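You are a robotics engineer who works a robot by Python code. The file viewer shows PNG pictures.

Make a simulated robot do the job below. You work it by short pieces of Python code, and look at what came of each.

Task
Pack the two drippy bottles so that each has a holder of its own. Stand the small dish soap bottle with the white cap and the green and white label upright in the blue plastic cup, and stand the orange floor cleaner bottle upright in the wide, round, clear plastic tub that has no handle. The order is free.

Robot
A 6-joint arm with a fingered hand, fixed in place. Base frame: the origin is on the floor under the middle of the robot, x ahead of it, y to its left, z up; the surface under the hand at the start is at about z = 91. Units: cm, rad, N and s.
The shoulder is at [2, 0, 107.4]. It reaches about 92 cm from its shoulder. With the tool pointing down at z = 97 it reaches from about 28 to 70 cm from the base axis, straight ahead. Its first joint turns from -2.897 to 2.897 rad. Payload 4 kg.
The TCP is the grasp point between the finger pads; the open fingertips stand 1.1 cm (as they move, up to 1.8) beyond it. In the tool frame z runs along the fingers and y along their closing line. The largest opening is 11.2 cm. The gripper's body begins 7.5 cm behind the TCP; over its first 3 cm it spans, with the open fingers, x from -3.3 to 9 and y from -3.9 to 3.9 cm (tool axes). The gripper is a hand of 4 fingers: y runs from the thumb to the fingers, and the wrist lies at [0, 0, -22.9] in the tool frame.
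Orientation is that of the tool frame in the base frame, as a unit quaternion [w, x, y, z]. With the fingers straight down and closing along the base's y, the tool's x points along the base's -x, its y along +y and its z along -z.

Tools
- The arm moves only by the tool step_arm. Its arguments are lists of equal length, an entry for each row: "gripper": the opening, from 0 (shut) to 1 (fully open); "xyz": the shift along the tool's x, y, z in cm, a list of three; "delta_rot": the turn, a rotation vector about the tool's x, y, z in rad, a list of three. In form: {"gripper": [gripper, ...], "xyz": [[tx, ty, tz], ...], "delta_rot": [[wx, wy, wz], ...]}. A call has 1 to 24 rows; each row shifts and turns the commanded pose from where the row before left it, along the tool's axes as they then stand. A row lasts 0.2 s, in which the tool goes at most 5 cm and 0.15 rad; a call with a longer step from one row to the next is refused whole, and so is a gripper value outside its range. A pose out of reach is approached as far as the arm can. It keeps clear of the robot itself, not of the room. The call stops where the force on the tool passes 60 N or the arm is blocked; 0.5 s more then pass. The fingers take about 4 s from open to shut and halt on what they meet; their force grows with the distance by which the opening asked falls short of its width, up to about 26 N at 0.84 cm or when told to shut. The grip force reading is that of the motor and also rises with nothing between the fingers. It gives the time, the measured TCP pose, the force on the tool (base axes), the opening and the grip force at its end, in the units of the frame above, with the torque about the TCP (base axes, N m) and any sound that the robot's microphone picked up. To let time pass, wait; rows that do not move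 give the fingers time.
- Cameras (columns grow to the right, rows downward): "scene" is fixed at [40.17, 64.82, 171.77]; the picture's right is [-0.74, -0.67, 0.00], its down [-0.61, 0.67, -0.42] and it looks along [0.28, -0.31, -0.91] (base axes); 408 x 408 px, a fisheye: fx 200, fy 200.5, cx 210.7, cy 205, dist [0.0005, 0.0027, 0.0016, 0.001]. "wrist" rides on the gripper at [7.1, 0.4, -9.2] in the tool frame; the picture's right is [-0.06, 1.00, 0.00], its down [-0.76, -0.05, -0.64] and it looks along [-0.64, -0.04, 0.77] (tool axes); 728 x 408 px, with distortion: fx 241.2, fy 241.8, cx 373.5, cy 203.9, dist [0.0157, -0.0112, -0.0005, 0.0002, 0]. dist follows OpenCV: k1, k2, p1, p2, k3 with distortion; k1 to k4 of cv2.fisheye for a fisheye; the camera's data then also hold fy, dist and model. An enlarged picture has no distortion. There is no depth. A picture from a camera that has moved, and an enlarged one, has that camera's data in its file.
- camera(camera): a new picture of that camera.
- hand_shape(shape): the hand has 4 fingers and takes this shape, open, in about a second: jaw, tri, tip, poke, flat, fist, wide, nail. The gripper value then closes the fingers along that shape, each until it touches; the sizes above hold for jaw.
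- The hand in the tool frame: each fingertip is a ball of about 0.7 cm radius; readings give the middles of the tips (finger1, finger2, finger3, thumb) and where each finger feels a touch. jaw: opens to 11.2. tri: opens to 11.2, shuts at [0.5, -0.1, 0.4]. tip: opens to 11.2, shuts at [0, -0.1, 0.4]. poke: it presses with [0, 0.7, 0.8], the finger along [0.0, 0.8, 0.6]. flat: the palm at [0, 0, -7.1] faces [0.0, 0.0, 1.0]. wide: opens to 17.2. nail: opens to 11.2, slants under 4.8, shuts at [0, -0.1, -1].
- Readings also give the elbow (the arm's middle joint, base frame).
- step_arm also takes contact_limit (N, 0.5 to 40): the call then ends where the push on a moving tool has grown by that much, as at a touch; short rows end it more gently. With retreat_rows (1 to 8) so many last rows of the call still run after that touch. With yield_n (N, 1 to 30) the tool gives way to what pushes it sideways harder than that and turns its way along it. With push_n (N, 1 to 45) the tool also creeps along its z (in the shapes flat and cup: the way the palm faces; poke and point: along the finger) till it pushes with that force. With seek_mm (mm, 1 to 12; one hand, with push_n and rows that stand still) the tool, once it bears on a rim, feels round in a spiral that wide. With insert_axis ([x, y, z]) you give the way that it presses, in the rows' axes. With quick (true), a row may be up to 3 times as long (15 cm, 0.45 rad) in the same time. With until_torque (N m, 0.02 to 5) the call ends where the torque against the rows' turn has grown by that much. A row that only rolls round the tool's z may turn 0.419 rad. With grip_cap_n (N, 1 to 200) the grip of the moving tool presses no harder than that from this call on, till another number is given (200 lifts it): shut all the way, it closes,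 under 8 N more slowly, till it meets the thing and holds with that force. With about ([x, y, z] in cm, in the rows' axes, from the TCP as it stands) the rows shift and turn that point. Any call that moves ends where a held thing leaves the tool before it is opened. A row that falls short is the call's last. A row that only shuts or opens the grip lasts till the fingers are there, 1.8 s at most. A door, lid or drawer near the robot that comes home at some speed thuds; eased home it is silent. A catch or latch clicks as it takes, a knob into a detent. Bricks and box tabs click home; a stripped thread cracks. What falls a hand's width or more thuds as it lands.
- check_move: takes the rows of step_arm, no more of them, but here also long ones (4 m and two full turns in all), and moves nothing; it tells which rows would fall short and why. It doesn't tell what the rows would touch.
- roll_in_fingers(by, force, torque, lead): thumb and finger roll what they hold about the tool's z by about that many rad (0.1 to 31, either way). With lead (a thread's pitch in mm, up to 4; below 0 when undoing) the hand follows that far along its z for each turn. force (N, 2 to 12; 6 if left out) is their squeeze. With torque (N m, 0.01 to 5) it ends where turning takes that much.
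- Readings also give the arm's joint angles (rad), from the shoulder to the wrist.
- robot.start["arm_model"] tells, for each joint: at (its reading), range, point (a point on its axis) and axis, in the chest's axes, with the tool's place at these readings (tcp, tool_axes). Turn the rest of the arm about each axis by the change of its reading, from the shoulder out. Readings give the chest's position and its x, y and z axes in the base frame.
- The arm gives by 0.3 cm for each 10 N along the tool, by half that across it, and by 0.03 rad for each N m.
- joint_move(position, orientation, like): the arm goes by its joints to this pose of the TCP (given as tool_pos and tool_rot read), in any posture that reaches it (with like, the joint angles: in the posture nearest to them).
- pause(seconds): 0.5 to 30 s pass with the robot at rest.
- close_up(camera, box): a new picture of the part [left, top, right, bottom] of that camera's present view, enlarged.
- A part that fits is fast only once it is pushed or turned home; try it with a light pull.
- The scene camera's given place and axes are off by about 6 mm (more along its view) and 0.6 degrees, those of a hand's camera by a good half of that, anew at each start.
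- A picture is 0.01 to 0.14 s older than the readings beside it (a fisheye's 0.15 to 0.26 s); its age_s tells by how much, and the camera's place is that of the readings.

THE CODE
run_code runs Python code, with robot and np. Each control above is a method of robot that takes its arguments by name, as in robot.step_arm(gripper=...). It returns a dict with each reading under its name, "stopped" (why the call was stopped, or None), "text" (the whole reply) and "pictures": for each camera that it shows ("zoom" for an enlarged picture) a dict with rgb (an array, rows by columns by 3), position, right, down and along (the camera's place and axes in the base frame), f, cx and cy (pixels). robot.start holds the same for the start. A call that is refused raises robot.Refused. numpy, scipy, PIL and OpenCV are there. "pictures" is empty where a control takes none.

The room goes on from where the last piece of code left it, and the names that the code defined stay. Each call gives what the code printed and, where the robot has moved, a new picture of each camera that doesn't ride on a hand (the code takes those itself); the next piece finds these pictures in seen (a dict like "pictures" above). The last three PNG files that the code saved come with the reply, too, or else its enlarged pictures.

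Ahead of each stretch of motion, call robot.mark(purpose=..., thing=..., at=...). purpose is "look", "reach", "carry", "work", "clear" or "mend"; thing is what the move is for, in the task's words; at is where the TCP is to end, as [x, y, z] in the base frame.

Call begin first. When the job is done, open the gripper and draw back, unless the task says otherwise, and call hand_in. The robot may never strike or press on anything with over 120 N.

Request:
begin()

```text
The code runs in /workdir/runs/start0.
clock: 0.0
tool_pos: [25.62, -30.66, 125.25]
tool_rot: [0.0, 0.0, 1.0, 0.0]
contact_force: [-0.4, -1.3, 0.8]
wrist_torque: [0.04, -0.01, 0.0]
grip_width: 11.2
finger_force: 0.0
shape: jaw
fingertips: [[1.86, 6.2, 0.5], [-0.03, 6.23, 0.53], [-1.96, 6.16, 0.54], [0.01, -6.5, 0.32]]
joint angles: [0.918, 0.122, 0.0, 1.487, -0.014, 1.532, -2.475]
elbow: [7.19, -6.76, 145.42]
chest position: [-0.04, 0.07, 107.47]
chest axes: [[1.0, -0.0002, 0.0], [0.0002, 1.0, 0.0], [0.0, 0.0, 1.0]]
at 0 s; pictures: scene
```

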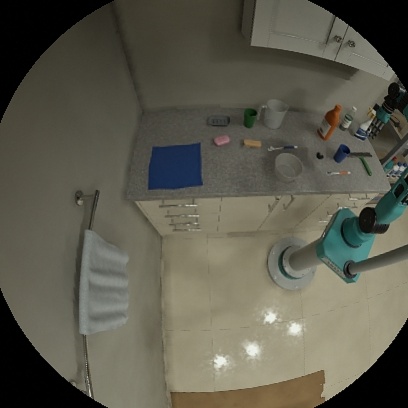

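```python
from PIL import Image
print(robot.start.keys())
print(robot.start['arm_model'])
print({k:v for k,v in robot.start['pictures']['scene'].items() if k!='rgb'})
r=robot.camera(camera='wrist')
w0=r['pictures']['wrist']
print({k:v for k,v in w0.items() if k!='rgb'})
Image.fromarray(w0['rgb']).resize((1456,816),Image.LANCZOS).save('w0.png')
r=robot.close_up(camera='scene',box=[300,85,400,185])
z1=r['pictures']['zoom']; print({k:v for k,v in z1.items() if k!='rgb'}, z1['rgb'].shape)
Image.fromarray(z1['rgb']).save('z1.png')
r=robot.close_up(camera='scene',box=[230,90,330,190])
z2=r['pictures']['zoom']
Image.fromarray(z2['rgb']).save('z2.png')
```

```text
dict_keys(['stopped', 'text', 'clock', 'tool_pos', 'tool_rot', 'contact_force', 'wrist_torque', 'grip_width', 'finger_force', 'shape', 'fingertips', 'joint angles', 'elbow', 'chest position', 'chest axes', 'pictures', 'arm_model'])
{'at': [0.91874, 0.12287, 0.0, 1.4865, -0.01414, 1.53222, -2.47488], 'range': [[-2.86234, 2.86234], [-1.46608, 2.05949], [0.0, 0.0], [0.03491, 2.56563], [-1.46608, 1.46608], [-2.00713, 2.00713], [-3.00197, 3.00197]], 'point': [[2.0, 0.0, -16.47], [2.0, 0.0, 0.0], [2.87, -1.14, 11.57], [7.14, -6.73, 38.1], [20.8, -24.62, 40.96], [25.59, -30.72, 40.66], [25.6, -30.72, 33.66]], 'axis': [[0.0, 0.0, -1.0], [0.7948, 0.6069, 0.0], [0.0, 0.0, 0.0], [0.7948, 0.6069, 0.0], [-0.0234, 0.0307, -0.9993], [0.7862, 0.618, 0.0005], [0.0004, 0.0003, -1.0]], 'slides': [False, False, False, False, False, False, False], 'tcp': [25.6, -30.71, 17.78], 'tool_axes': [[-1.0, 0.0004, -0.0004], [0.0004, 1.0, 0.0003], [0.0004, 0.0003, -1.0]]}
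{'position': array([ 40.17,  64.82, 171.77]), 'right': array([-0.7418, -0.6707,  0.    ]), 'down': array([-0.6079,  0.6723, -0.4225]), 'along': array([ 0.2833, -0.3134, -0.9064]), 'f': 200.0, 'cx': 210.7, 'cy': 205.0, 'fy': 200.5, 'dist': array([0.0005, 0.0027, 0.0016, 0.001 ]), 'model': 'fisheye', 'age_s': 0.249}
{'position': array([ 18.42, -30.41, 134.52]), 'right': array([6.380e-02, 9.979e-01, 1.000e-04]), 'down': array([ 0.7654, -0.0491,  0.6418]), 'along': array([ 0.6405, -0.0408, -0.7669]), 'f': 241.2, 'cx': 373.5, 'cy': 203.9, 'fy': 241.8, 'dist': array([ 0.0157, -0.0112, -0.0005,  0.0002,  0.    ]), 'model': 'radial', 'age_s': 0.108}
{'position': array([ 40.17,  64.82, 171.77]), 'right': array([-0.7418, -0.6707,  0.    ]), 'down': array([-0.6079,  0.6723, -0.4225]), 'along': array([ 0.2833, -0.3134, -0.9064]), 'f': 335.2, 'cx': -161.3, 'cy': 401.7, 'age_s': 0.249} (408, 408, 3)
at 0 s; pictures: w0.png, z1.png, z2.png
```

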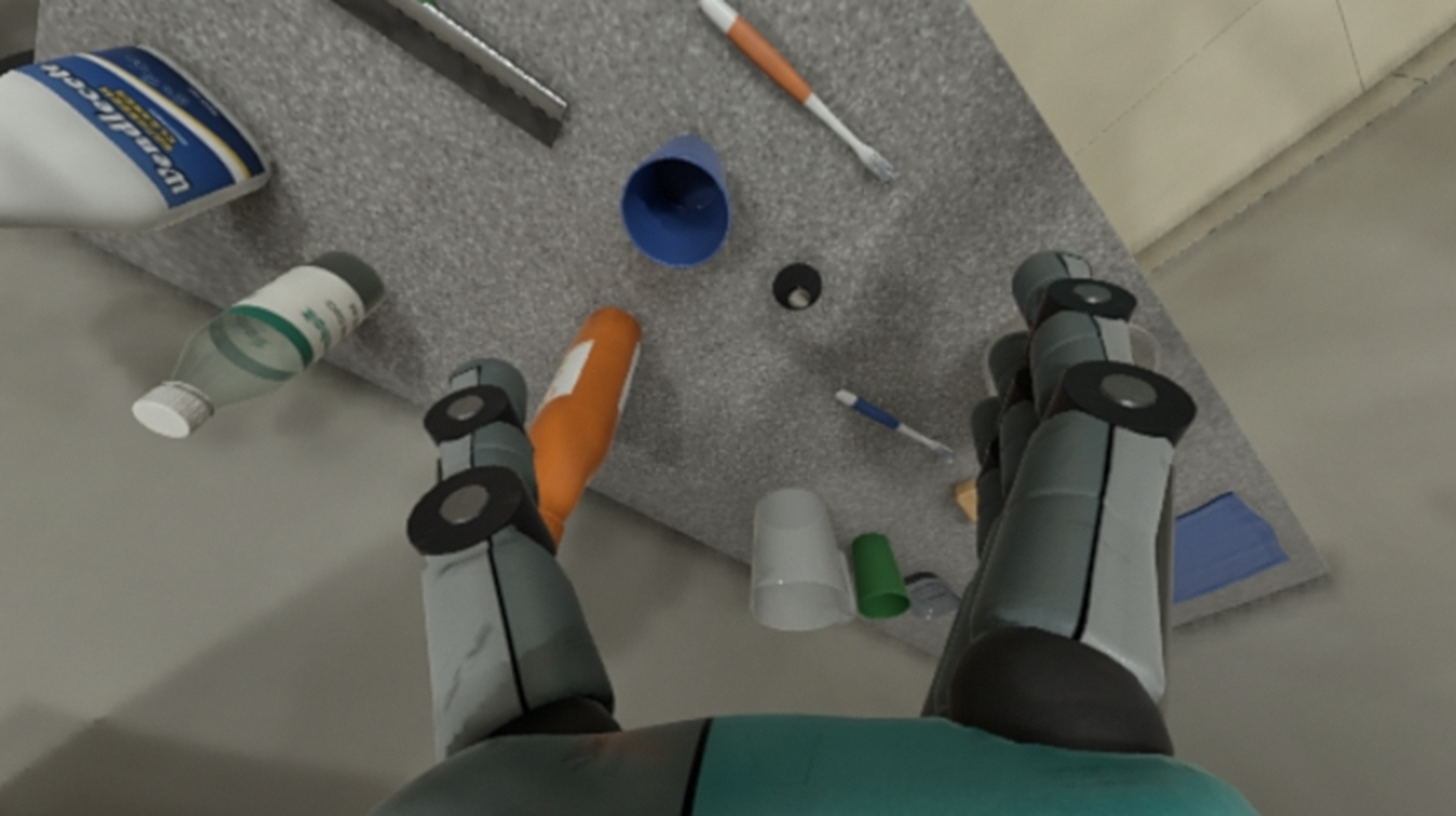

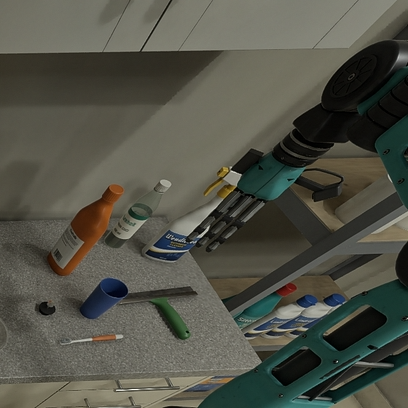

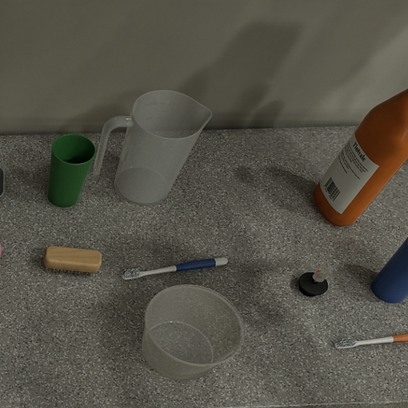

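```python
import cv2
from scipy.spatial.transform import Rotation as Rot
def zoom(cam,box,name=None,scale=2):
    r=robot.close_up(camera=cam,box=box); z=r['pictures']['zoom']
    if name:
        im=Image.fromarray(z['rgb']); im=im.resize((im.width*scale,im.height*scale),Image.LANCZOS); im.save(name)
    return z
def ray(p,u,v):
    f=p['f']; fy=p.get('fy',f)
    K=np.array([[f,0,p['cx']],[0,fy,p['cy']],[0,0,1.]])
    pt=np.array([[[u,v]]],float)
    if p.get('model')=='fisheye':
        x,y=cv2.fisheye.undistortPoints(pt,K,np.array(p['dist']))[0,0]
    elif p.get('dist') is not None:
        x,y=cv2.undistortPoints(pt,K,np.array(p['dist']))[0,0]
    else:
        x,y=(u-p['cx'])/f,(v-p['cy'])/fy
    d=x*np.array(p['right'])+y*np.array(p['down'])+np.array(p['along'])
    return np.array(p['position'],float),d/np.linalg.norm(d)
def onz(p,u,v,z):
    o,d=ray(p,u,v); return o+d*(z-o[2])/d[2]
def proj(p,X):
    X=np.atleast_2d(X)-np.array(p['position'])
    c=np.stack([X@p['right'],X@p['down'],X@p['along']],1)
    f=p['f']; fy=p.get('fy',f)
    K=np.array([[f,0,p['cx']],[0,fy,p['cy']],[0,0,1.]])
    if p.get('model')=='fisheye':
        return cv2.fisheye.projectPoints(c[None],np.zeros(3),np.zeros(3),K,np.array(p['dist']))[0][0]
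    d=np.array(p['dist']) if p.get('dist') is not None else np.zeros(5)
    return cv2.projectPoints(c,np.zeros(3),np.zeros(3),K,d)[0][:,0]
def tri(rays):
    A=np.zeros((3,3));b=np.zeros(3)
    for o,d in rays:
        M=np.eye(3)-np.outer(d,d);A+=M;b+=M@o
    X=np.linalg.solve(A,b)
    return X,[np.linalg.norm(np.cross(X-o,d)) for o,d in rays]
zA=zoom('scene',[312,95,372,155],'zA.png',3)
zB=zoom('scene',[310,125,370,185],'zB.png',3)
zC=zoom('scene',[260,138,320,198],'zC.png',3)
for z in (zA,zB,zC): print({k:v for k,v in z.items() if k!='rgb'})
```

```text
{'position': array([ 40.17,  64.82, 171.77]), 'right': array([-0.7418, -0.6707,  0.    ]), 'down': array([-0.6079,  0.6723, -0.4225]), 'along': array([ 0.2833, -0.3134, -0.9064]), 'f': 637.4, 'cx': -362.1, 'cy': 554.8, 'age_s': 0.249}
{'position': array([ 40.17,  64.82, 171.77]), 'right': array([-0.7418, -0.6707,  0.    ]), 'down': array([-0.6079,  0.6723, -0.4225]), 'along': array([ 0.2833, -0.3134, -0.9064]), 'f': 733.6, 'cx': -398.7, 'cy': 445.7, 'age_s': 0.249}
{'position': array([ 40.17,  64.82, 171.77]), 'right': array([-0.7418, -0.6707,  0.    ]), 'down': array([-0.6079,  0.6723, -0.4225]), 'along': array([ 0.2833, -0.3134, -0.9064]), 'f': 1065.2, 'cx': -268.5, 'cy': 429.5, 'age_s': 0.249}
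at 0 s; pictures: zA.png, zB.png, zC.png
```

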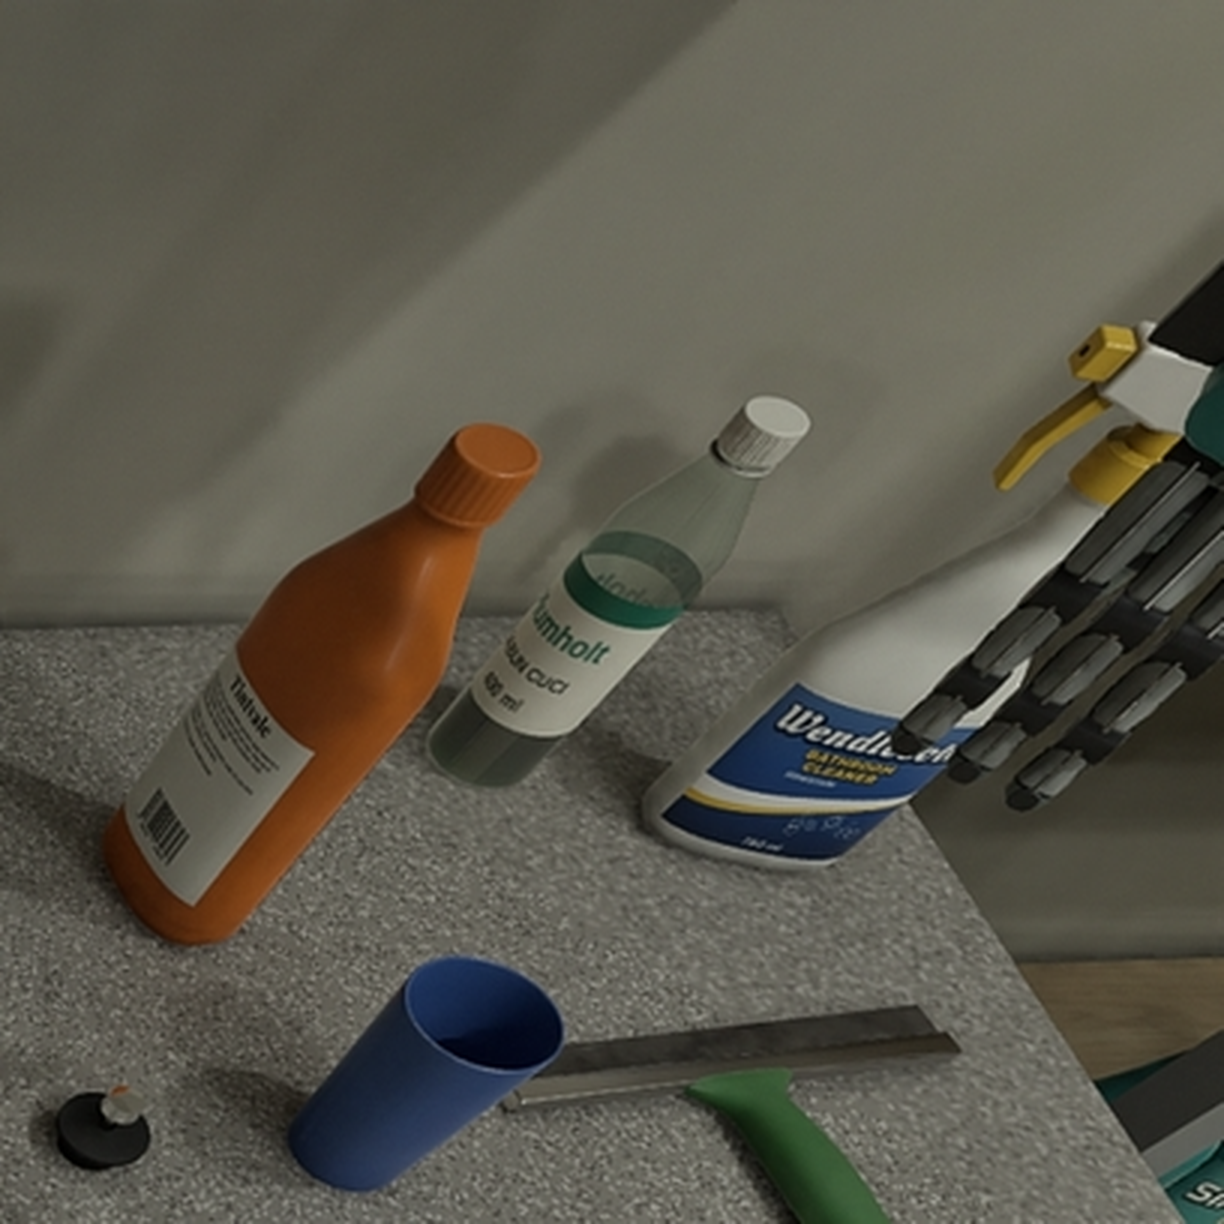

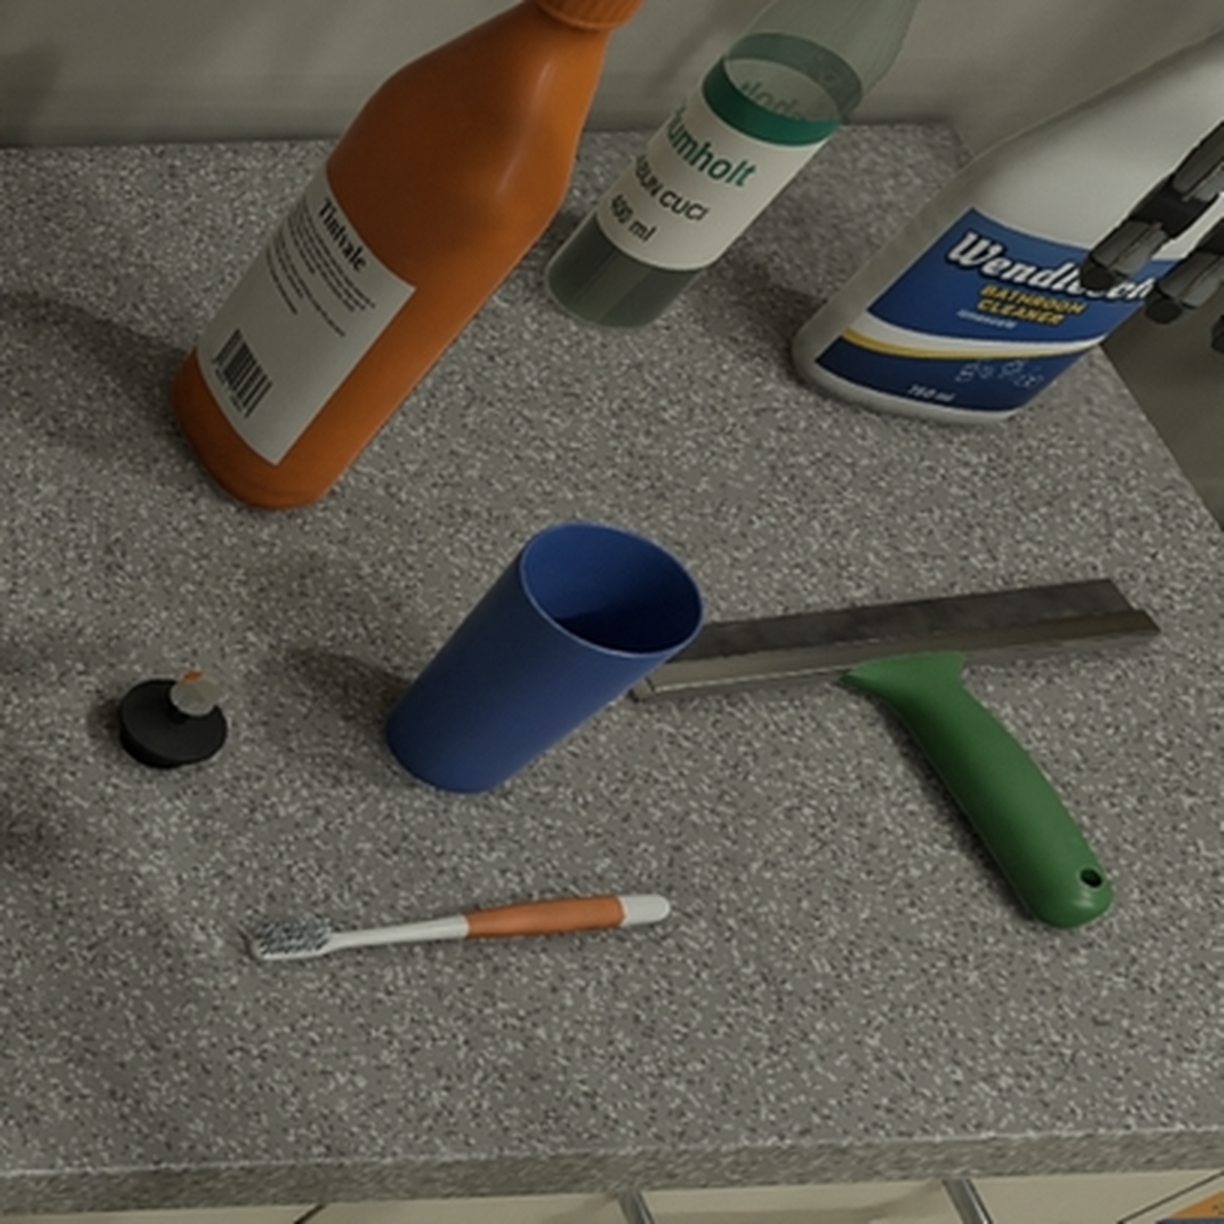

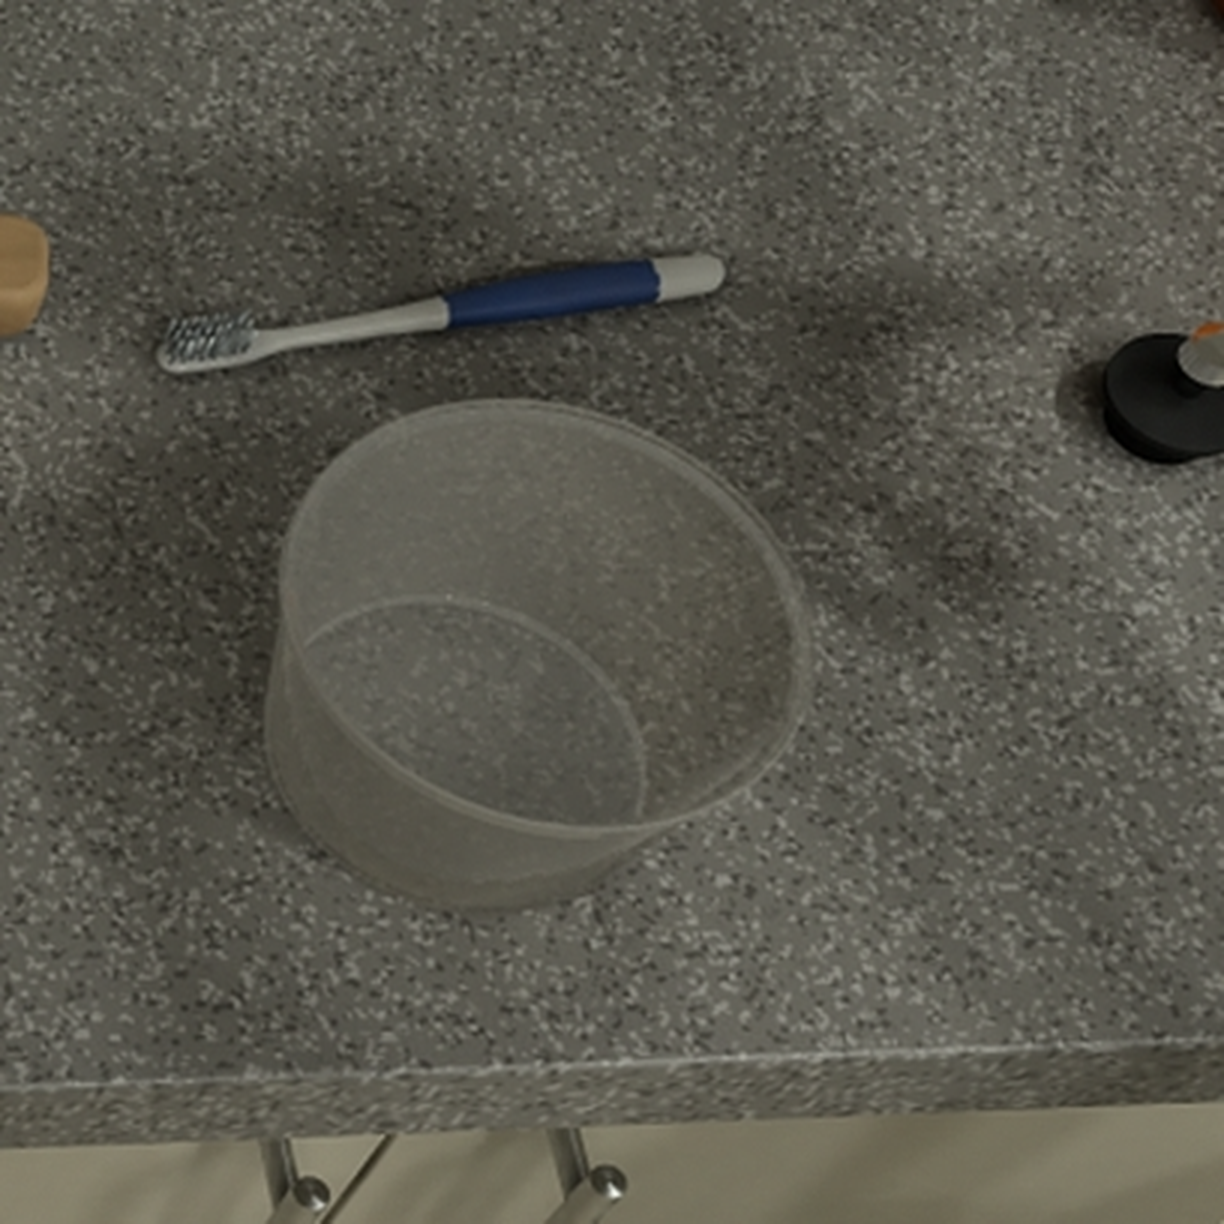

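```python
wA=zoom('wrist',[50,110,210,230],'wA.png',2)
wB=zoom('wrist',[290,55,430,165],'wB.png',2)
wC=zoom('wrist',[220,140,380,280],'wC.png',2)
for z in (wA,wB,wC): print({k:v for k,v in z.items() if k!='rgb'},z['rgb'].shape)
```

```text
{'position': array([ 18.42, -30.41, 134.52]), 'right': array([6.380e-02, 9.979e-01, 1.000e-04]), 'down': array([ 0.7654, -0.0491,  0.6418]), 'along': array([ 0.6405, -0.0408, -0.7669]), 'f': 813.1, 'cx': 1191.1, 'cy': 319.3, 'age_s': 0.108} (409, 728, 3)
{'position': array([ 18.42, -30.41, 134.52]), 'right': array([6.380e-02, 9.979e-01, 1.000e-04]), 'down': array([ 0.7654, -0.0491,  0.6418]), 'along': array([ 0.6405, -0.0408, -0.7669]), 'f': 904.5, 'cx': 414.4, 'cy': 553.9, 'age_s': 0.108} (409, 728, 3)
{'position': array([ 18.42, -30.41, 134.52]), 'right': array([6.380e-02, 9.979e-01, 1.000e-04]), 'down': array([ 0.7654, -0.0491,  0.6418]), 'along': array([ 0.6405, -0.0408, -0.7669]), 'f': 706.9, 'cx': 578.3, 'cy': 186.3, 'age_s': 0.108} (409, 728, 3)
at 0 s; pictures: wA.png, wB.png, wC.png
```

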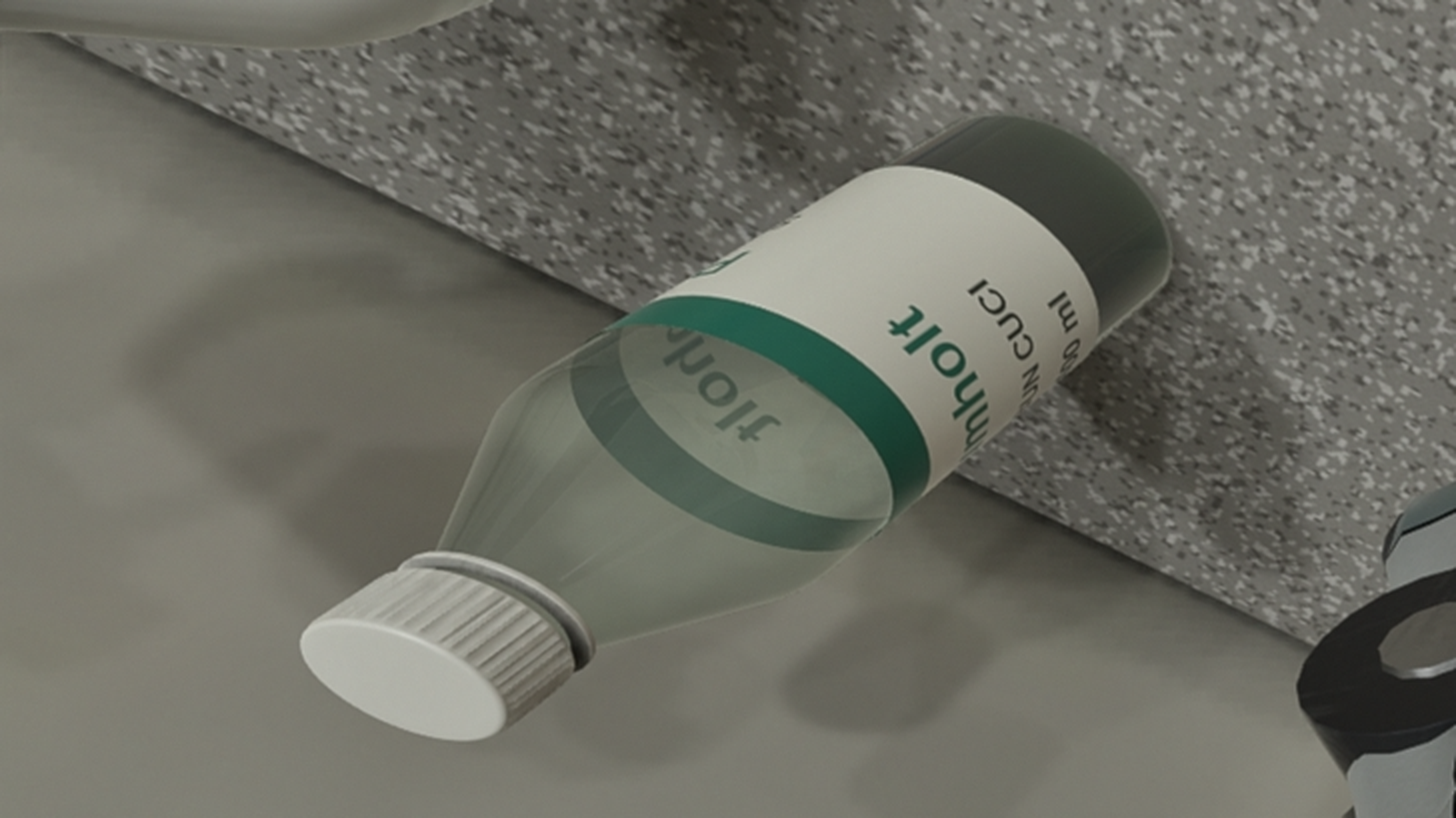

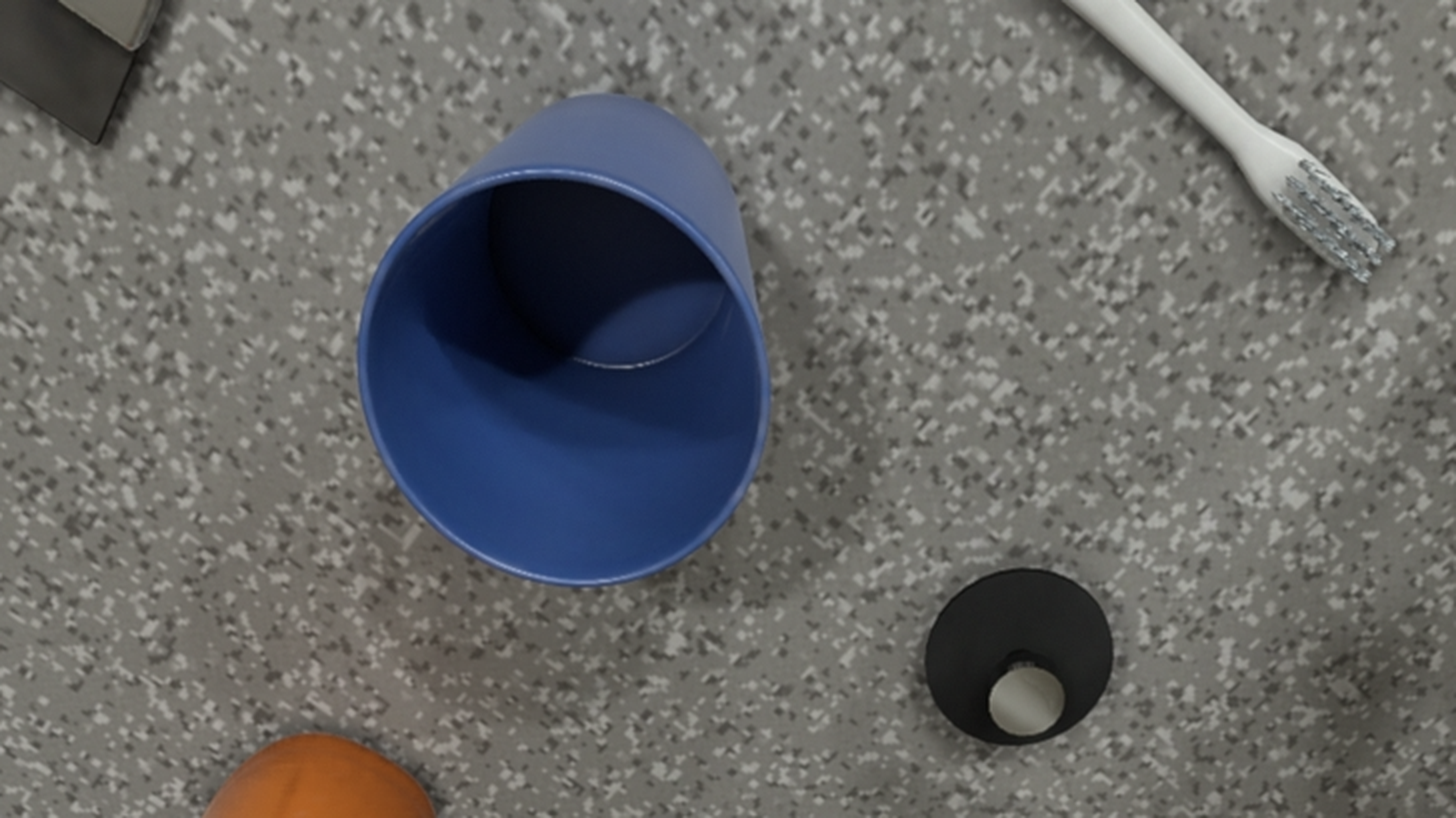

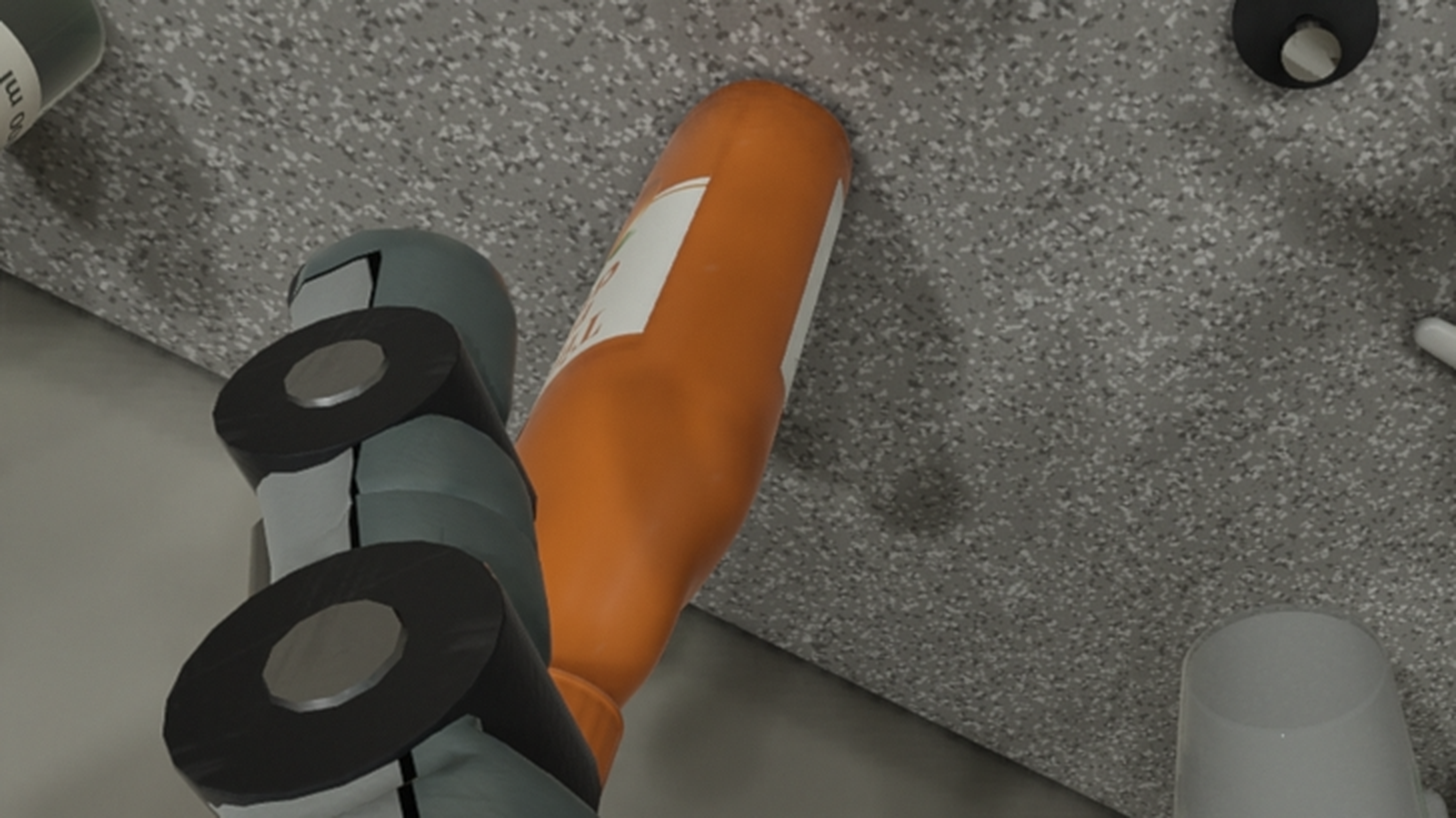

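```python
np.set_printoptions(precision=2,suppress=True)
def R_(p,U,V,s): return ray(p,(U+.5)/s-.5,(V+.5)/s-.5)
def Z_(p,U,V,s,z): return onz(p,(U+.5)/s-.5,(V+.5)/s-.5,z)
print('soap cap',tri([R_(zA,778,417,3),R_(wA,403,680,2)]))
print('soap band top',tri([R_(zA,641,570,3),R_(wA,730,438,2)]))
print('cup rim',tri([R_(zB,612,590,3),R_(wB,564,377,2)]))
print('plug knob',tri([R_(zB,195,696,3),R_(wB,1026,702,2)]))
print('plug',tri([R_(zB,173,721,3),R_(wB,1019,656,2)]))
print('orange tb collar',tri([R_(zB,467,926,3),R_(w0,808,98,2)]))
print('orange tb collar2',tri([R_(zB,622,910,3),R_(w0,732,25,2)]))
print('blue tb collar',tri([R_(zC,447,312,3),R_(w0,898,426,2)]))
print('blue tb collar2',tri([R_(zC,657,280,3),R_(w0,856,403,2)]))
def circ(P):
    P=np.array(P)[:,:2];A=np.c_[2*P,np.ones(len(P))];b=(P**2).sum(1);s=np.linalg.lstsq(A,b,rcond=None)[0]
    r=np.sqrt(s[2]+s[0]**2+s[1]**2);return s[:2],round(r,2),np.round(np.linalg.norm(P-s[:2],axis=1)-r,2)
tubrim=[(500,399),(380,425),(300,505),(280,580),(310,690),(400,778),(500,822),(600,836),(700,815),(790,740),(815,650),(780,545),(700,464),(600,415)]
tubbot=[(305,642),(360,606),(430,595),(510,612),(580,655),(630,715),(645,780)]
for z in (91,91.3): print('tub bottom',z,circ([Z_(zC,u,v,3,z) for u,v in tubbot]))
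for z in (97,98,99,100,101): print('tub rim',z,circ([Z_(zC,u,v,3,z) for u,v in tubrim]))
cuprim=[(540,167),(440,195),(375,275),(358,360),(385,470),(470,553),(585,587),(690,553),(755,470),(771,390),(745,290),(660,203)]
cuprimS=[(575,523),(530,545),(520,575),(545,620),(590,648),(640,657),(690,640),(704,610),(685,568),(635,534)]
for z in (102,103,104,105): print('cup',z,circ([Z_(wB,u,v,2,z) for u,v in cuprim])[:2],circ([Z_(zB,u,v,3,z) for u,v in cuprimS])[:2])
print('wall',Z_(zB,0,150,3,91),Z_(zB,950,124,3,91),Z_(wA,50,33,2,91),Z_(wA,1310,645,2,91),Z_(wC,1120,815,2,91))
print('front',Z_(zB,0,1172,3,91),Z_(zB,1220,1122,3,91))
for z in (112,114,116,118): print('orange cap',z,Z_(zA,497,449,3,z))
print('orange base',Z_(wC,760,80,2,91),Z_(zB,280,508,3,91),Z_(zB,175,400,3,91),Z_(zB,215,480,3,91))
print('orange label corner',tri([R_(zB,415,289,3),R_(wC,781,370,2)]),tri([R_(zB,277,463,3),R_(wC,839,181,2)]))
```

```text
soap cap (array([ 36.1 , -68.56, 111.84]), [np.float64(0.09999813342778194), np.float64(0.09999813342779891)])
soap band top (array([ 36.2 , -69.1 , 103.43]), [np.float64(0.11472175747609568), np.float64(0.11472175747609567)])
cup rim (array([ 29.01, -35.89, 101.36]), [np.float64(0.19427759237548428), np.float64(0.1942775923754642)])
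plug knob (array([ 39.32, -26.99,  94.66]), [np.float64(0.08818099611688249), np.float64(0.08818099611688901)])
plug (array([ 39.21, -27.07,  92.79]), [np.float64(0.2641479855723617), np.float64(0.264147985572343)])
orange tb collar (array([ 24.33, -26.29,  92.03]), [np.float64(0.12965594631272287), np.float64(0.12965594631273678)])
orange tb collar2 (array([ 19.7 , -31.57,  92.14]), [np.float64(0.09320069814097647), np.float64(0.09320069814097989)])
blue tb collar (array([ 58.23, -15.12,  91.98]), [np.float64(0.3345906249644104), np.float64(0.33459062496442227)])
blue tb collar2 (array([ 53.93, -20.45,  92.37]), [np.float64(0.25400867857124637), np.float64(0.2540086785712787)])
tub bottom 91 (array([49.26, -2.14]), np.float64(5.61), array([-0.04,  0.03,  0.05, -0.01, -0.07,  0.01,  0.02]))
tub bottom 91.3 (array([49.23, -1.9 ]), np.float64(5.59), array([-0.04,  0.03,  0.05, -0.01, -0.07,  0.01,  0.02]))
tub rim 97 (array([49.26, -2.89]), np.float64(7.6), array([ 0.07,  0.04, -0.12, -0.09,  0.05,  0.05,  0.01,  0.04, -0.  ,
       -0.06, -0.03, -0.02, -0.  ,  0.04]))
tub rim 98 (array([49.14, -1.99]), np.float64(7.5), array([ 0.07,  0.04, -0.12, -0.09,  0.05,  0.05,  0.01,  0.04, -0.  ,
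       -0.06, -0.03, -0.02, -0.  ,  0.04]))
tub rim 99 (array([49.02, -1.08]), np.float64(7.4), array([ 0.07,  0.04, -0.12, -0.08,  0.05,  0.05,  0.01,  0.04, -0.  ,
       -0.06, -0.03, -0.02, -0.  ,  0.04]))
tub rim 100 (array([48.9 , -0.18]), np.float64(7.3), array([ 0.07,  0.04, -0.12, -0.08,  0.05,  0.05,  0.01,  0.04, -0.  ,
       -0.06, -0.03, -0.02, -0.  ,  0.04]))
tub rim 101 (array([48.77,  0.73]), np.float64(7.19), array([ 0.07,  0.04, -0.11, -0.08,  0.05,  0.05,  0.01,  0.04, -0.  ,
       -0.06, -0.03, -0.02, -0.  ,  0.04]))
cup 102 (array([ 28.87, -35.74]), np.float64(3.61)) (array([ 29.31, -35.14]), np.float64(3.64))
cup 103 (array([ 28.54, -35.57]), np.float64(3.5)) (array([ 29.47, -33.71]), np.float64(3.59))
cup 104 (array([ 28.22, -35.41]), np.float64(3.39)) (array([ 29.62, -32.27]), np.float64(3.54))
cup 105 (array([ 27.9 , -35.25]), np.float64(3.28)) (array([ 29.78, -30.84]), np.float64(3.49))
wall [ 65.02 -59.08  91.  ] [ 27.65 -95.68  91.  ] [ 29.83 -93.29  91.  ] [ 52.64 -70.21  91.  ] [ 85.9  -36.74  91.  ]
front [33.37 -2.45 91.  ] [ -3.82 -39.34  91.  ]
orange cap 112 [ 45.44 -56.67 112.  ]
orange cap 114 [ 45.26 -52.6  114.  ]
orange cap 116 [ 45.08 -48.54 116.  ]
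orange cap 118 [ 44.91 -44.47 118.  ]
orange base [ 40.85 -45.44  91.  ] [ 41.83 -45.09  91.  ] [ 49.13 -48.33  91.  ] [ 45.07 -44.66  91.  ]
orange label corner (array([ 42.99, -42.52, 104.36]), [np.float64(0.13297885676711618), np.float64(0.1329788567671252)]) (array([ 43.05, -42.61,  94.55]), [np.float64(0.18099570614566118), np.float64(0.18099570614567007)])
at 0 s; pictures: none, as the robot has not moved
```

```python
# cabinet lower front edge for assumed depths
n=np.array([1,-1,0])/2**.5
for (u,v) in [(0,53),(140,52),(348,47)]:
    o,d=ray(z1,u,v)
    print([ (dep,(o+d*((87-dep)-o@n)/(d@n)).round(1).tolist()) for dep in (25,30,35)])
# soap band ring
band=[(571,372),(580,345),(620,326),(660,324),(720,338),(790,374),(850,425),(885,475),(892,510),(870,541),(820,551),(760,540),(690,510),(620,455),(582,410)]
P=np.array([Z_(wA,u,v,2,103.43) for u,v in band]); print('band',circ(P))
e=cv2.fitEllipse((P[:,:2]*100).astype(np.float32)); print(e)
cap=[(300,645),(315,622),(350,617),(410,634),(470,672),(505,715),(490,737),(455,742),(390,725),(330,687)]
print('cap',circ([Z_(wA,u,v,2,111.84) for u,v in cap]))
print('cup rim',circ([Z_(wB,u,v,2,101.4) for u,v in cuprim]))
print('cup bottom in',circ([Z_(wB,u,v,2,91.4) for u,v in [(490,215),(497,280),(530,330),(575,359),(625,368),(670,356),(705,328),(725,295)]]))
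print('soap base',circ([Z_(wA,u,v,2,91.3) for u,v in [(985,116),(1030,119),(1080,139),(1130,175),(1163,220),(1172,255)]]))
print('spray base',Z_(zB,797,370,3,91),Z_(zB,900,418,3,91),Z_(zB,1005,420,3,91),Z_(w0,270,175,2,91),Z_(w0,140,45,2,91))
for z in (114,116,118): print('nozzle',z,Z_(zA,1082,352,3,z),'neck',Z_(zA,1115,470,3,z-4))
zD=zoom('scene',[350,75,408,145],'zD.png',3)
def omask(p):
    h=cv2.cvtColor(p['rgb'],cv2.COLOR_RGB2HSV)
    m=((h[...,0]<18)&(h[...,1]>130)&(h[...,2]>35)).astype(np.uint8)
    return m
im=np.zeros((409,408+728),np.uint8); im[:408,:408]=omask(zA)*255; im[:,408:]=omask(wC)*255
Image.fromarray(im).save('m.png')
```

```text
[(25, [73.3, -14.4, 144.1]), (30, [71.2, -9.4, 145.8]), (35, [69.1, -4.4, 147.6])]
[(25, [55.2, -32.4, 143.8]), (30, [54.3, -26.3, 145.5]), (35, [53.3, -20.2, 147.3])]
[(25, [28.0, -59.7, 143.8]), (30, [28.7, -51.9, 145.5]), (35, [29.5, -44.1, 147.3])]
band (array([ 36.22, -68.89]), np.float64(3.0), array([ 0.05,  0.06,  0.02,  0.03,  0.01, -0.06, -0.11, -0.03,  0.06,
        0.08,  0.05, -0.02, -0.05, -0.12,  0.  ]))
((3622.581787109375, -6888.38623046875), (583.9032592773438, 615.7301025390625), 108.27626037597656)
cap (array([ 36.05, -68.41]), np.float64(1.52), array([-0.03, -0.  ,  0.06,  0.03, -0.07,  0.  , -0.01,  0.03,  0.04,
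       -0.05]))
cup rim (array([ 29.06, -35.84]), np.float64(3.67), array([-0.01,  0.02, -0.01, -0.02,  0.05, -0.02,  0.  , -0.01, -0.02,
        0.02,  0.03, -0.03]))
cup bottom in (array([ 29.13, -35.94]), np.float64(2.7), array([-0.03,  0.03,  0.01, -0.01, -0.01, -0.01, -0.  ,  0.02]))
soap base (array([ 36.47, -69.38]), np.float64(2.98), array([ 0.01, -0.  , -0.02,  0.01,  0.01, -0.01]))
spray base [ 26.63 -71.51  91.  ] [ 21.5  -71.64  91.  ] [ 17.53 -75.04  91.  ] [ 26.91 -70.98  91.  ] [ 17.45 -74.91  91.  ]
nozzle 114 [ 27.05 -79.12 114.  ] neck [ 21.87 -79.96 110.  ]
nozzle 116 [ 27.51 -74.14 116.  ] neck [ 22.47 -75.28 112.  ]
nozzle 118 [ 27.96 -69.15 118.  ] neck [ 23.06 -70.59 114.  ]
at 0 s; pictures: zD.png, m.png
```

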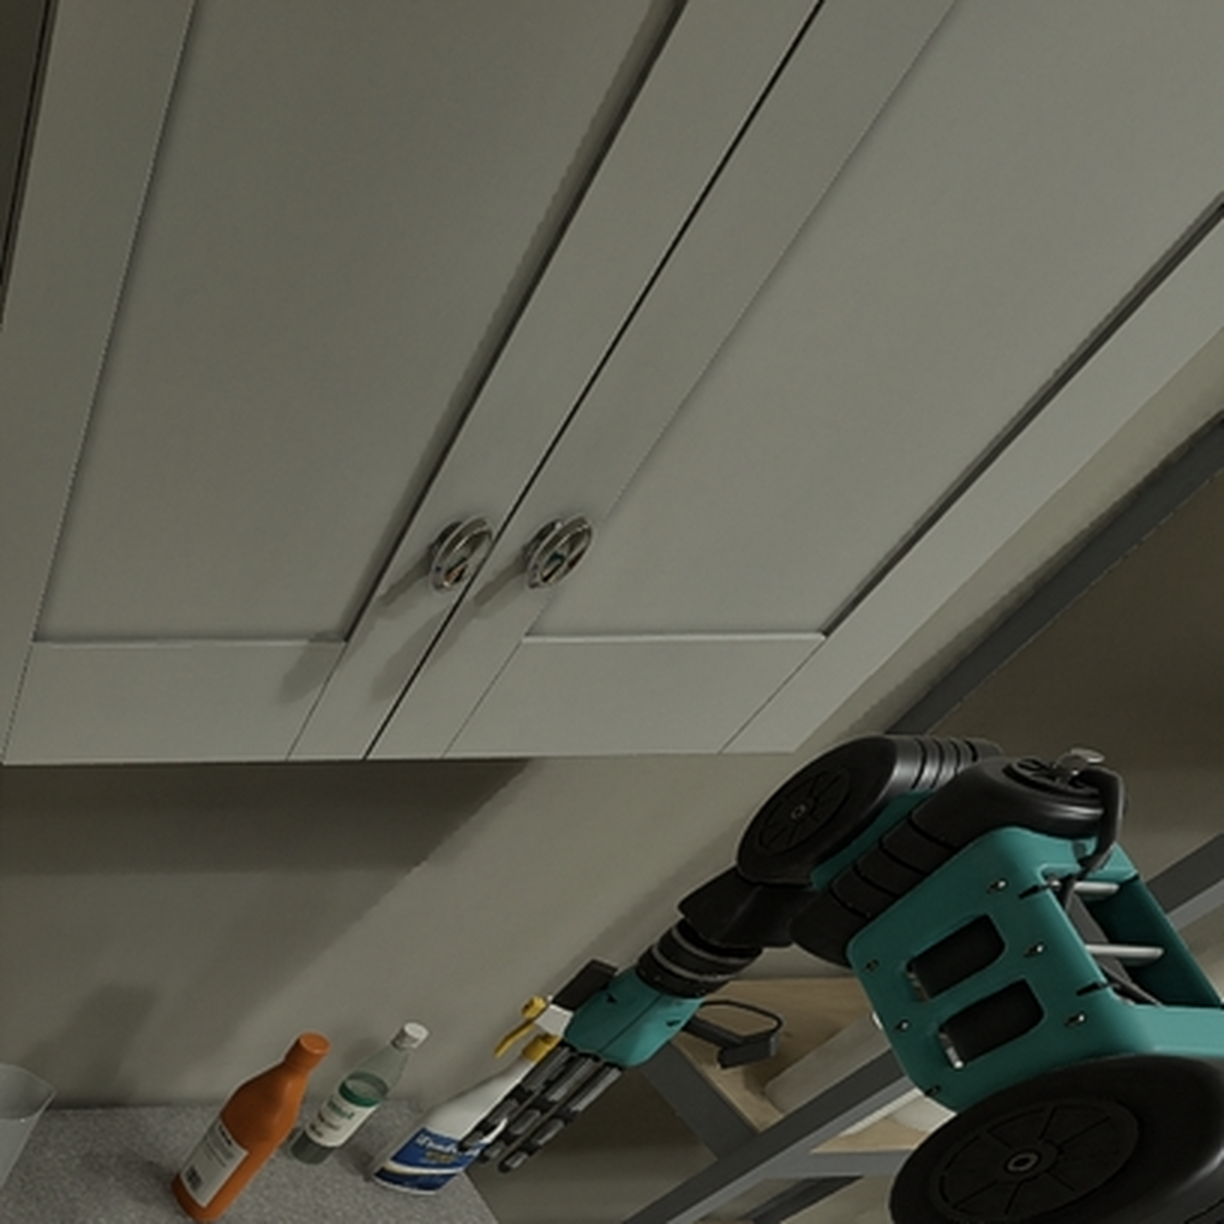

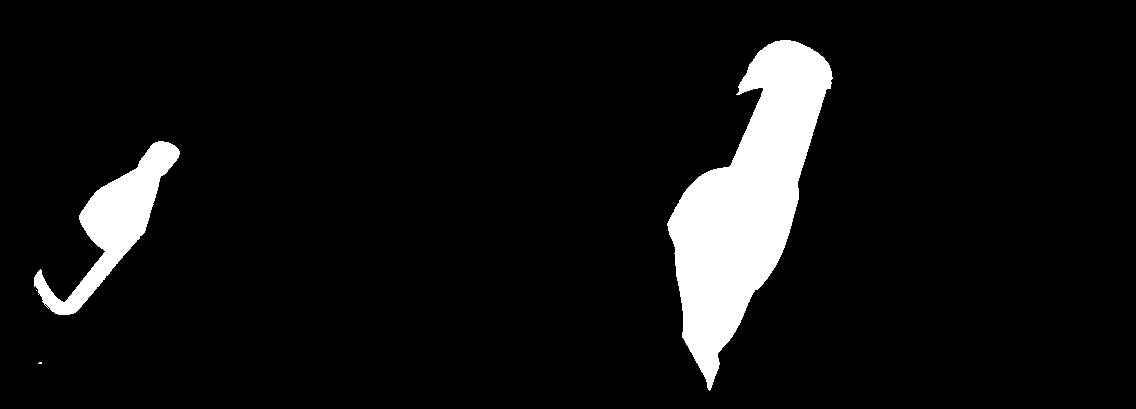

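```python
from scipy.optimize import least_squares
# silhouette points of the straight body part + base
sB=[(175,400),(178,380),(198,345),(240,290),(290,222),(185,440),(215,480),(250,503),(285,508),(318,499),(370,440),(430,365),(490,292),(540,232)]
sW=[(760,80),(725,87),(690,115),(660,160),(640,200),(605,265),(570,335),(800,92),(835,120),(852,160),(843,205),(820,290),(797,365)]
def body_sd(X,p):
    cx,cy,th,a,b,e=p
    u=(X[:,0]-cx)*np.cos(th)+(X[:,1]-cy)*np.sin(th); v=-(X[:,0]-cx)*np.sin(th)+(X[:,1]-cy)*np.cos(th)
    rho=np.hypot(u,v); k=(np.abs(u/a)**e+np.abs(v/b)**e)**(1/e)
    dr=rho-rho/np.maximum(k,1e-9); dz=91.2-X[:,2]; f=0.7
    q=np.c_[dr+f,dz+f]
    return np.linalg.norm(np.maximum(q,0),axis=1)+np.minimum(q.max(1),0)-f
rays=[R_(zB,u,v,3) for u,v in sB]+[R_(wC,u,v,2) for u,v in sW]
def res(p):
    out=[]
    for o,d in rays:
        zs=np.linspace(90,112,1500); X=o+np.outer((zs-o[2])/d[2],d)
        out.append(body_sd(X,p).min())
    return np.array(out)
s=least_squares(res,[45,-47,-0.5,4.7,3,2.6]); print(s.x,np.degrees(s.x[2]),s.fun)
for z in (116,116.5,117,117.5): print(z,Z_(zA,497,449,3,z),circ([Z_(zA,u,v,3,z) for u,v in [(455,440),(470,425),(495,423),(525,436),(540,458),(530,473),(505,476),(472,463)]])[:2])
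print('cup outer bottom',circ([Z_(wB,u,v,2,91.3) for u,v in [(530,120),(570,98),(610,93),(650,102),(690,128),(720,165),(738,205)]]))
print('cup outer bottom scene',circ([Z_(zB,u,v,3,91.3) for u,v in [(388,720),(390,745),(405,768),(435,787),(465,792),(492,787)]]))
```

```text
[ 45.06 -47.05  -0.74   4.72   2.91   3.29] -42.245586904097536 [-0.18  0.01  0.19  0.03 -0.09 -0.03 -0.39 -0.53 -0.3  -0.15 -0.   -0.04
 -0.01  0.03  0.13  0.07  0.1   0.04 -0.08 -0.03 -0.05  0.3   0.17  0.01
  0.06  0.17  0.17]
116 [ 45.08 -48.54 116.  ] (array([ 45.05, -48.56]), np.float64(1.88))
116.5 [ 45.04 -47.52 116.5 ] (array([ 45.01, -47.54]), np.float64(1.86))
117 [ 45.   -46.51 117.  ] (array([ 44.96, -46.53]), np.float64(1.84))
117.5 [ 44.95 -45.49 117.5 ] (array([ 44.92, -45.51]), np.float64(1.83))
cup outer bottom (array([ 29.05, -35.88]), np.float64(2.85), array([-0.01,  0.  ,  0.01,  0.01, -0.01, -0.02,  0.02]))
cup outer bottom scene (array([ 29.34, -36.22]), np.float64(2.72), array([ 0.03, -0.05,  0.01,  0.04, -0.02, -0.  ]))
at 0 s; pictures: none, as the robot has not moved
```

```python
def closest(p,U,V,s,c):
    o,d=R_(p,U,V,s); t=((np.array(c)-o[:2])@d[:2])/(d[:2]@d[:2]); X=o+t*d
    return round(X[2],1),round(float(np.linalg.norm(X[:2]-c)),2)
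c=(45.05,-47.0)
for pt in [(440,680),(455,610),(478,530),(415,500),(350,535),(290,570),(238,645),(420,715)]: print(pt,closest(zA,*pt,3,c))
am=robot.start['arm_model']; CH=np.array([0,0,107.45])
def fk(q):
    pts=[np.array(p,float) for p in am['point']]; ax=[np.array(a,float) for a in am['axis']]
    tcp=np.array(am['tcp'],float); T=np.array(am['tool_axes']).T
    for i in range(7):
        if np.linalg.norm(ax[i])<.5: continue
        Rm=Rot.from_rotvec(ax[i]/np.linalg.norm(ax[i])*(q[i]-am['at'][i])).as_matrix()
        for j in range(i+1,7): pts[j]=pts[i]+Rm@(pts[j]-pts[i]); ax[j]=Rm@ax[j]
        tcp=pts[i]+Rm@(tcp-pts[i]); T=Rm@T
    return tcp+CH,T,[p+CH for p in pts]
def ik(p,Rm,q0=None):
    q0=np.array(am['at'] if q0 is None else q0)
    def f(q):
        t,T,_=fk(q); return np.r_[t-p,20*Rot.from_matrix(Rm.T@T).as_rotvec(),q[2]]
    s=least_squares(f,q0); return s.x,np.abs(s.fun).max()
def ori(az,phi):
    az,phi=np.radians([az,phi]); h=np.array([np.cos(az),np.sin(az),0])
    z=h*np.cos(phi)-np.array([0,0,1])*np.sin(phi); y=np.array([-h[1],h[0],0]); x=np.cross(y,z)
    return np.c_[x,y,z]
for name,p,az,phi in [('pre',(38.2,-40.7,114.5),-43,40),('or',(45,-47,106.5),-43,38),('or up',(45,-47,117),-43,38),('tub up',(49.2,-2,117),-3,38),('tub',(49.2,-2,106.8),-3,38),('tub back',(42,-2,116),-3,45),('soap',(36.2,-68.8,104.5),-63,45),('soap up',(36,-67,118),-63,45),('cup up',(29,-36,117),-53,45),('cup',(29,-36,105),-53,45)]:
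    q,e=ik(np.array(p),ori(az,phi)); t,T,pts=fk(q); print(name,q,round(e,2),'elbow',pts[3],'wrist',pts[5])
```

```text
(440, 680) (np.float64(107.3), 4.43)
(455, 610) (np.float64(110.3), 2.94)
(478, 530) (np.float64(113.6), 1.53)
(415, 500) (np.float64(113.7), 1.54)
(350, 535) (np.float64(111.4), 3.02)
(290, 570) (np.float64(109.1), 4.39)
(238, 645) (np.float64(105.0), 4.39)
(420, 715) (np.float64(105.5), 4.74)
pre [ 0.91  0.19  0.    2.04 -0.13  0.04 -1.67] 0.0 elbow [  8.77  -8.79 144.87] wrist [ 25.38 -28.75 129.21]
or [ 0.88  0.51 -0.    1.87 -0.1  -0.13 -1.66] 0.0 elbow [ 16.12 -17.02 139.61] wrist [ 31.81 -34.71 120.59]
or up [ 0.88  0.37  0.    1.7  -0.1   0.16 -1.63] 0.0 elbow [ 13.21 -13.52 142.3 ] wrist [ 31.81 -34.71 131.09]
tub up [ 0.03 -0.02 -0.    2.24  0.02  0.01 -1.56] 0.0 elbow [  4.96  -0.09 146.37] wrist [ 31.19  -1.07 131.09]
tub [ 0.03  0.18  0.    2.43  0.02 -0.38 -1.55] 0.0 elbow [ 12.72  -0.34 144.98] wrist [ 31.19  -1.07 120.89]
tub back [ 0.05 -0.17  0.    2.35  0.    0.18 -1.57] 0.0 elbow [ -0.98   0.14 146.37] wrist [ 25.84  -1.16 132.18]
soap [ 1.11  0.86  0.    1.15 -0.01  0.35 -1.58] 0.0 elbow [ 16.03 -28.52 130.11] wrist [ 28.85 -54.39 120.68]
soap up [ 1.1   0.73 -0.    0.96 -0.    0.67 -1.57] 0.0 elbow [ 14.91 -25.5  134.03] wrist [ 28.65 -52.59 134.18]
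cup up [ 0.93 -0.06 -0.    2.2  -0.    0.21 -1.57] 0.0 elbow [  2.9   -1.2  146.45] wrist [ 19.26 -23.09 133.18]
cup [ 0.93  0.17  0.    2.44 -0.   -0.25 -1.57] 0.0 elbow [  8.07  -8.14 145.14] wrist [ 19.26 -23.09 121.18]
at 0 s; pictures: none, as the robot has not moved
```

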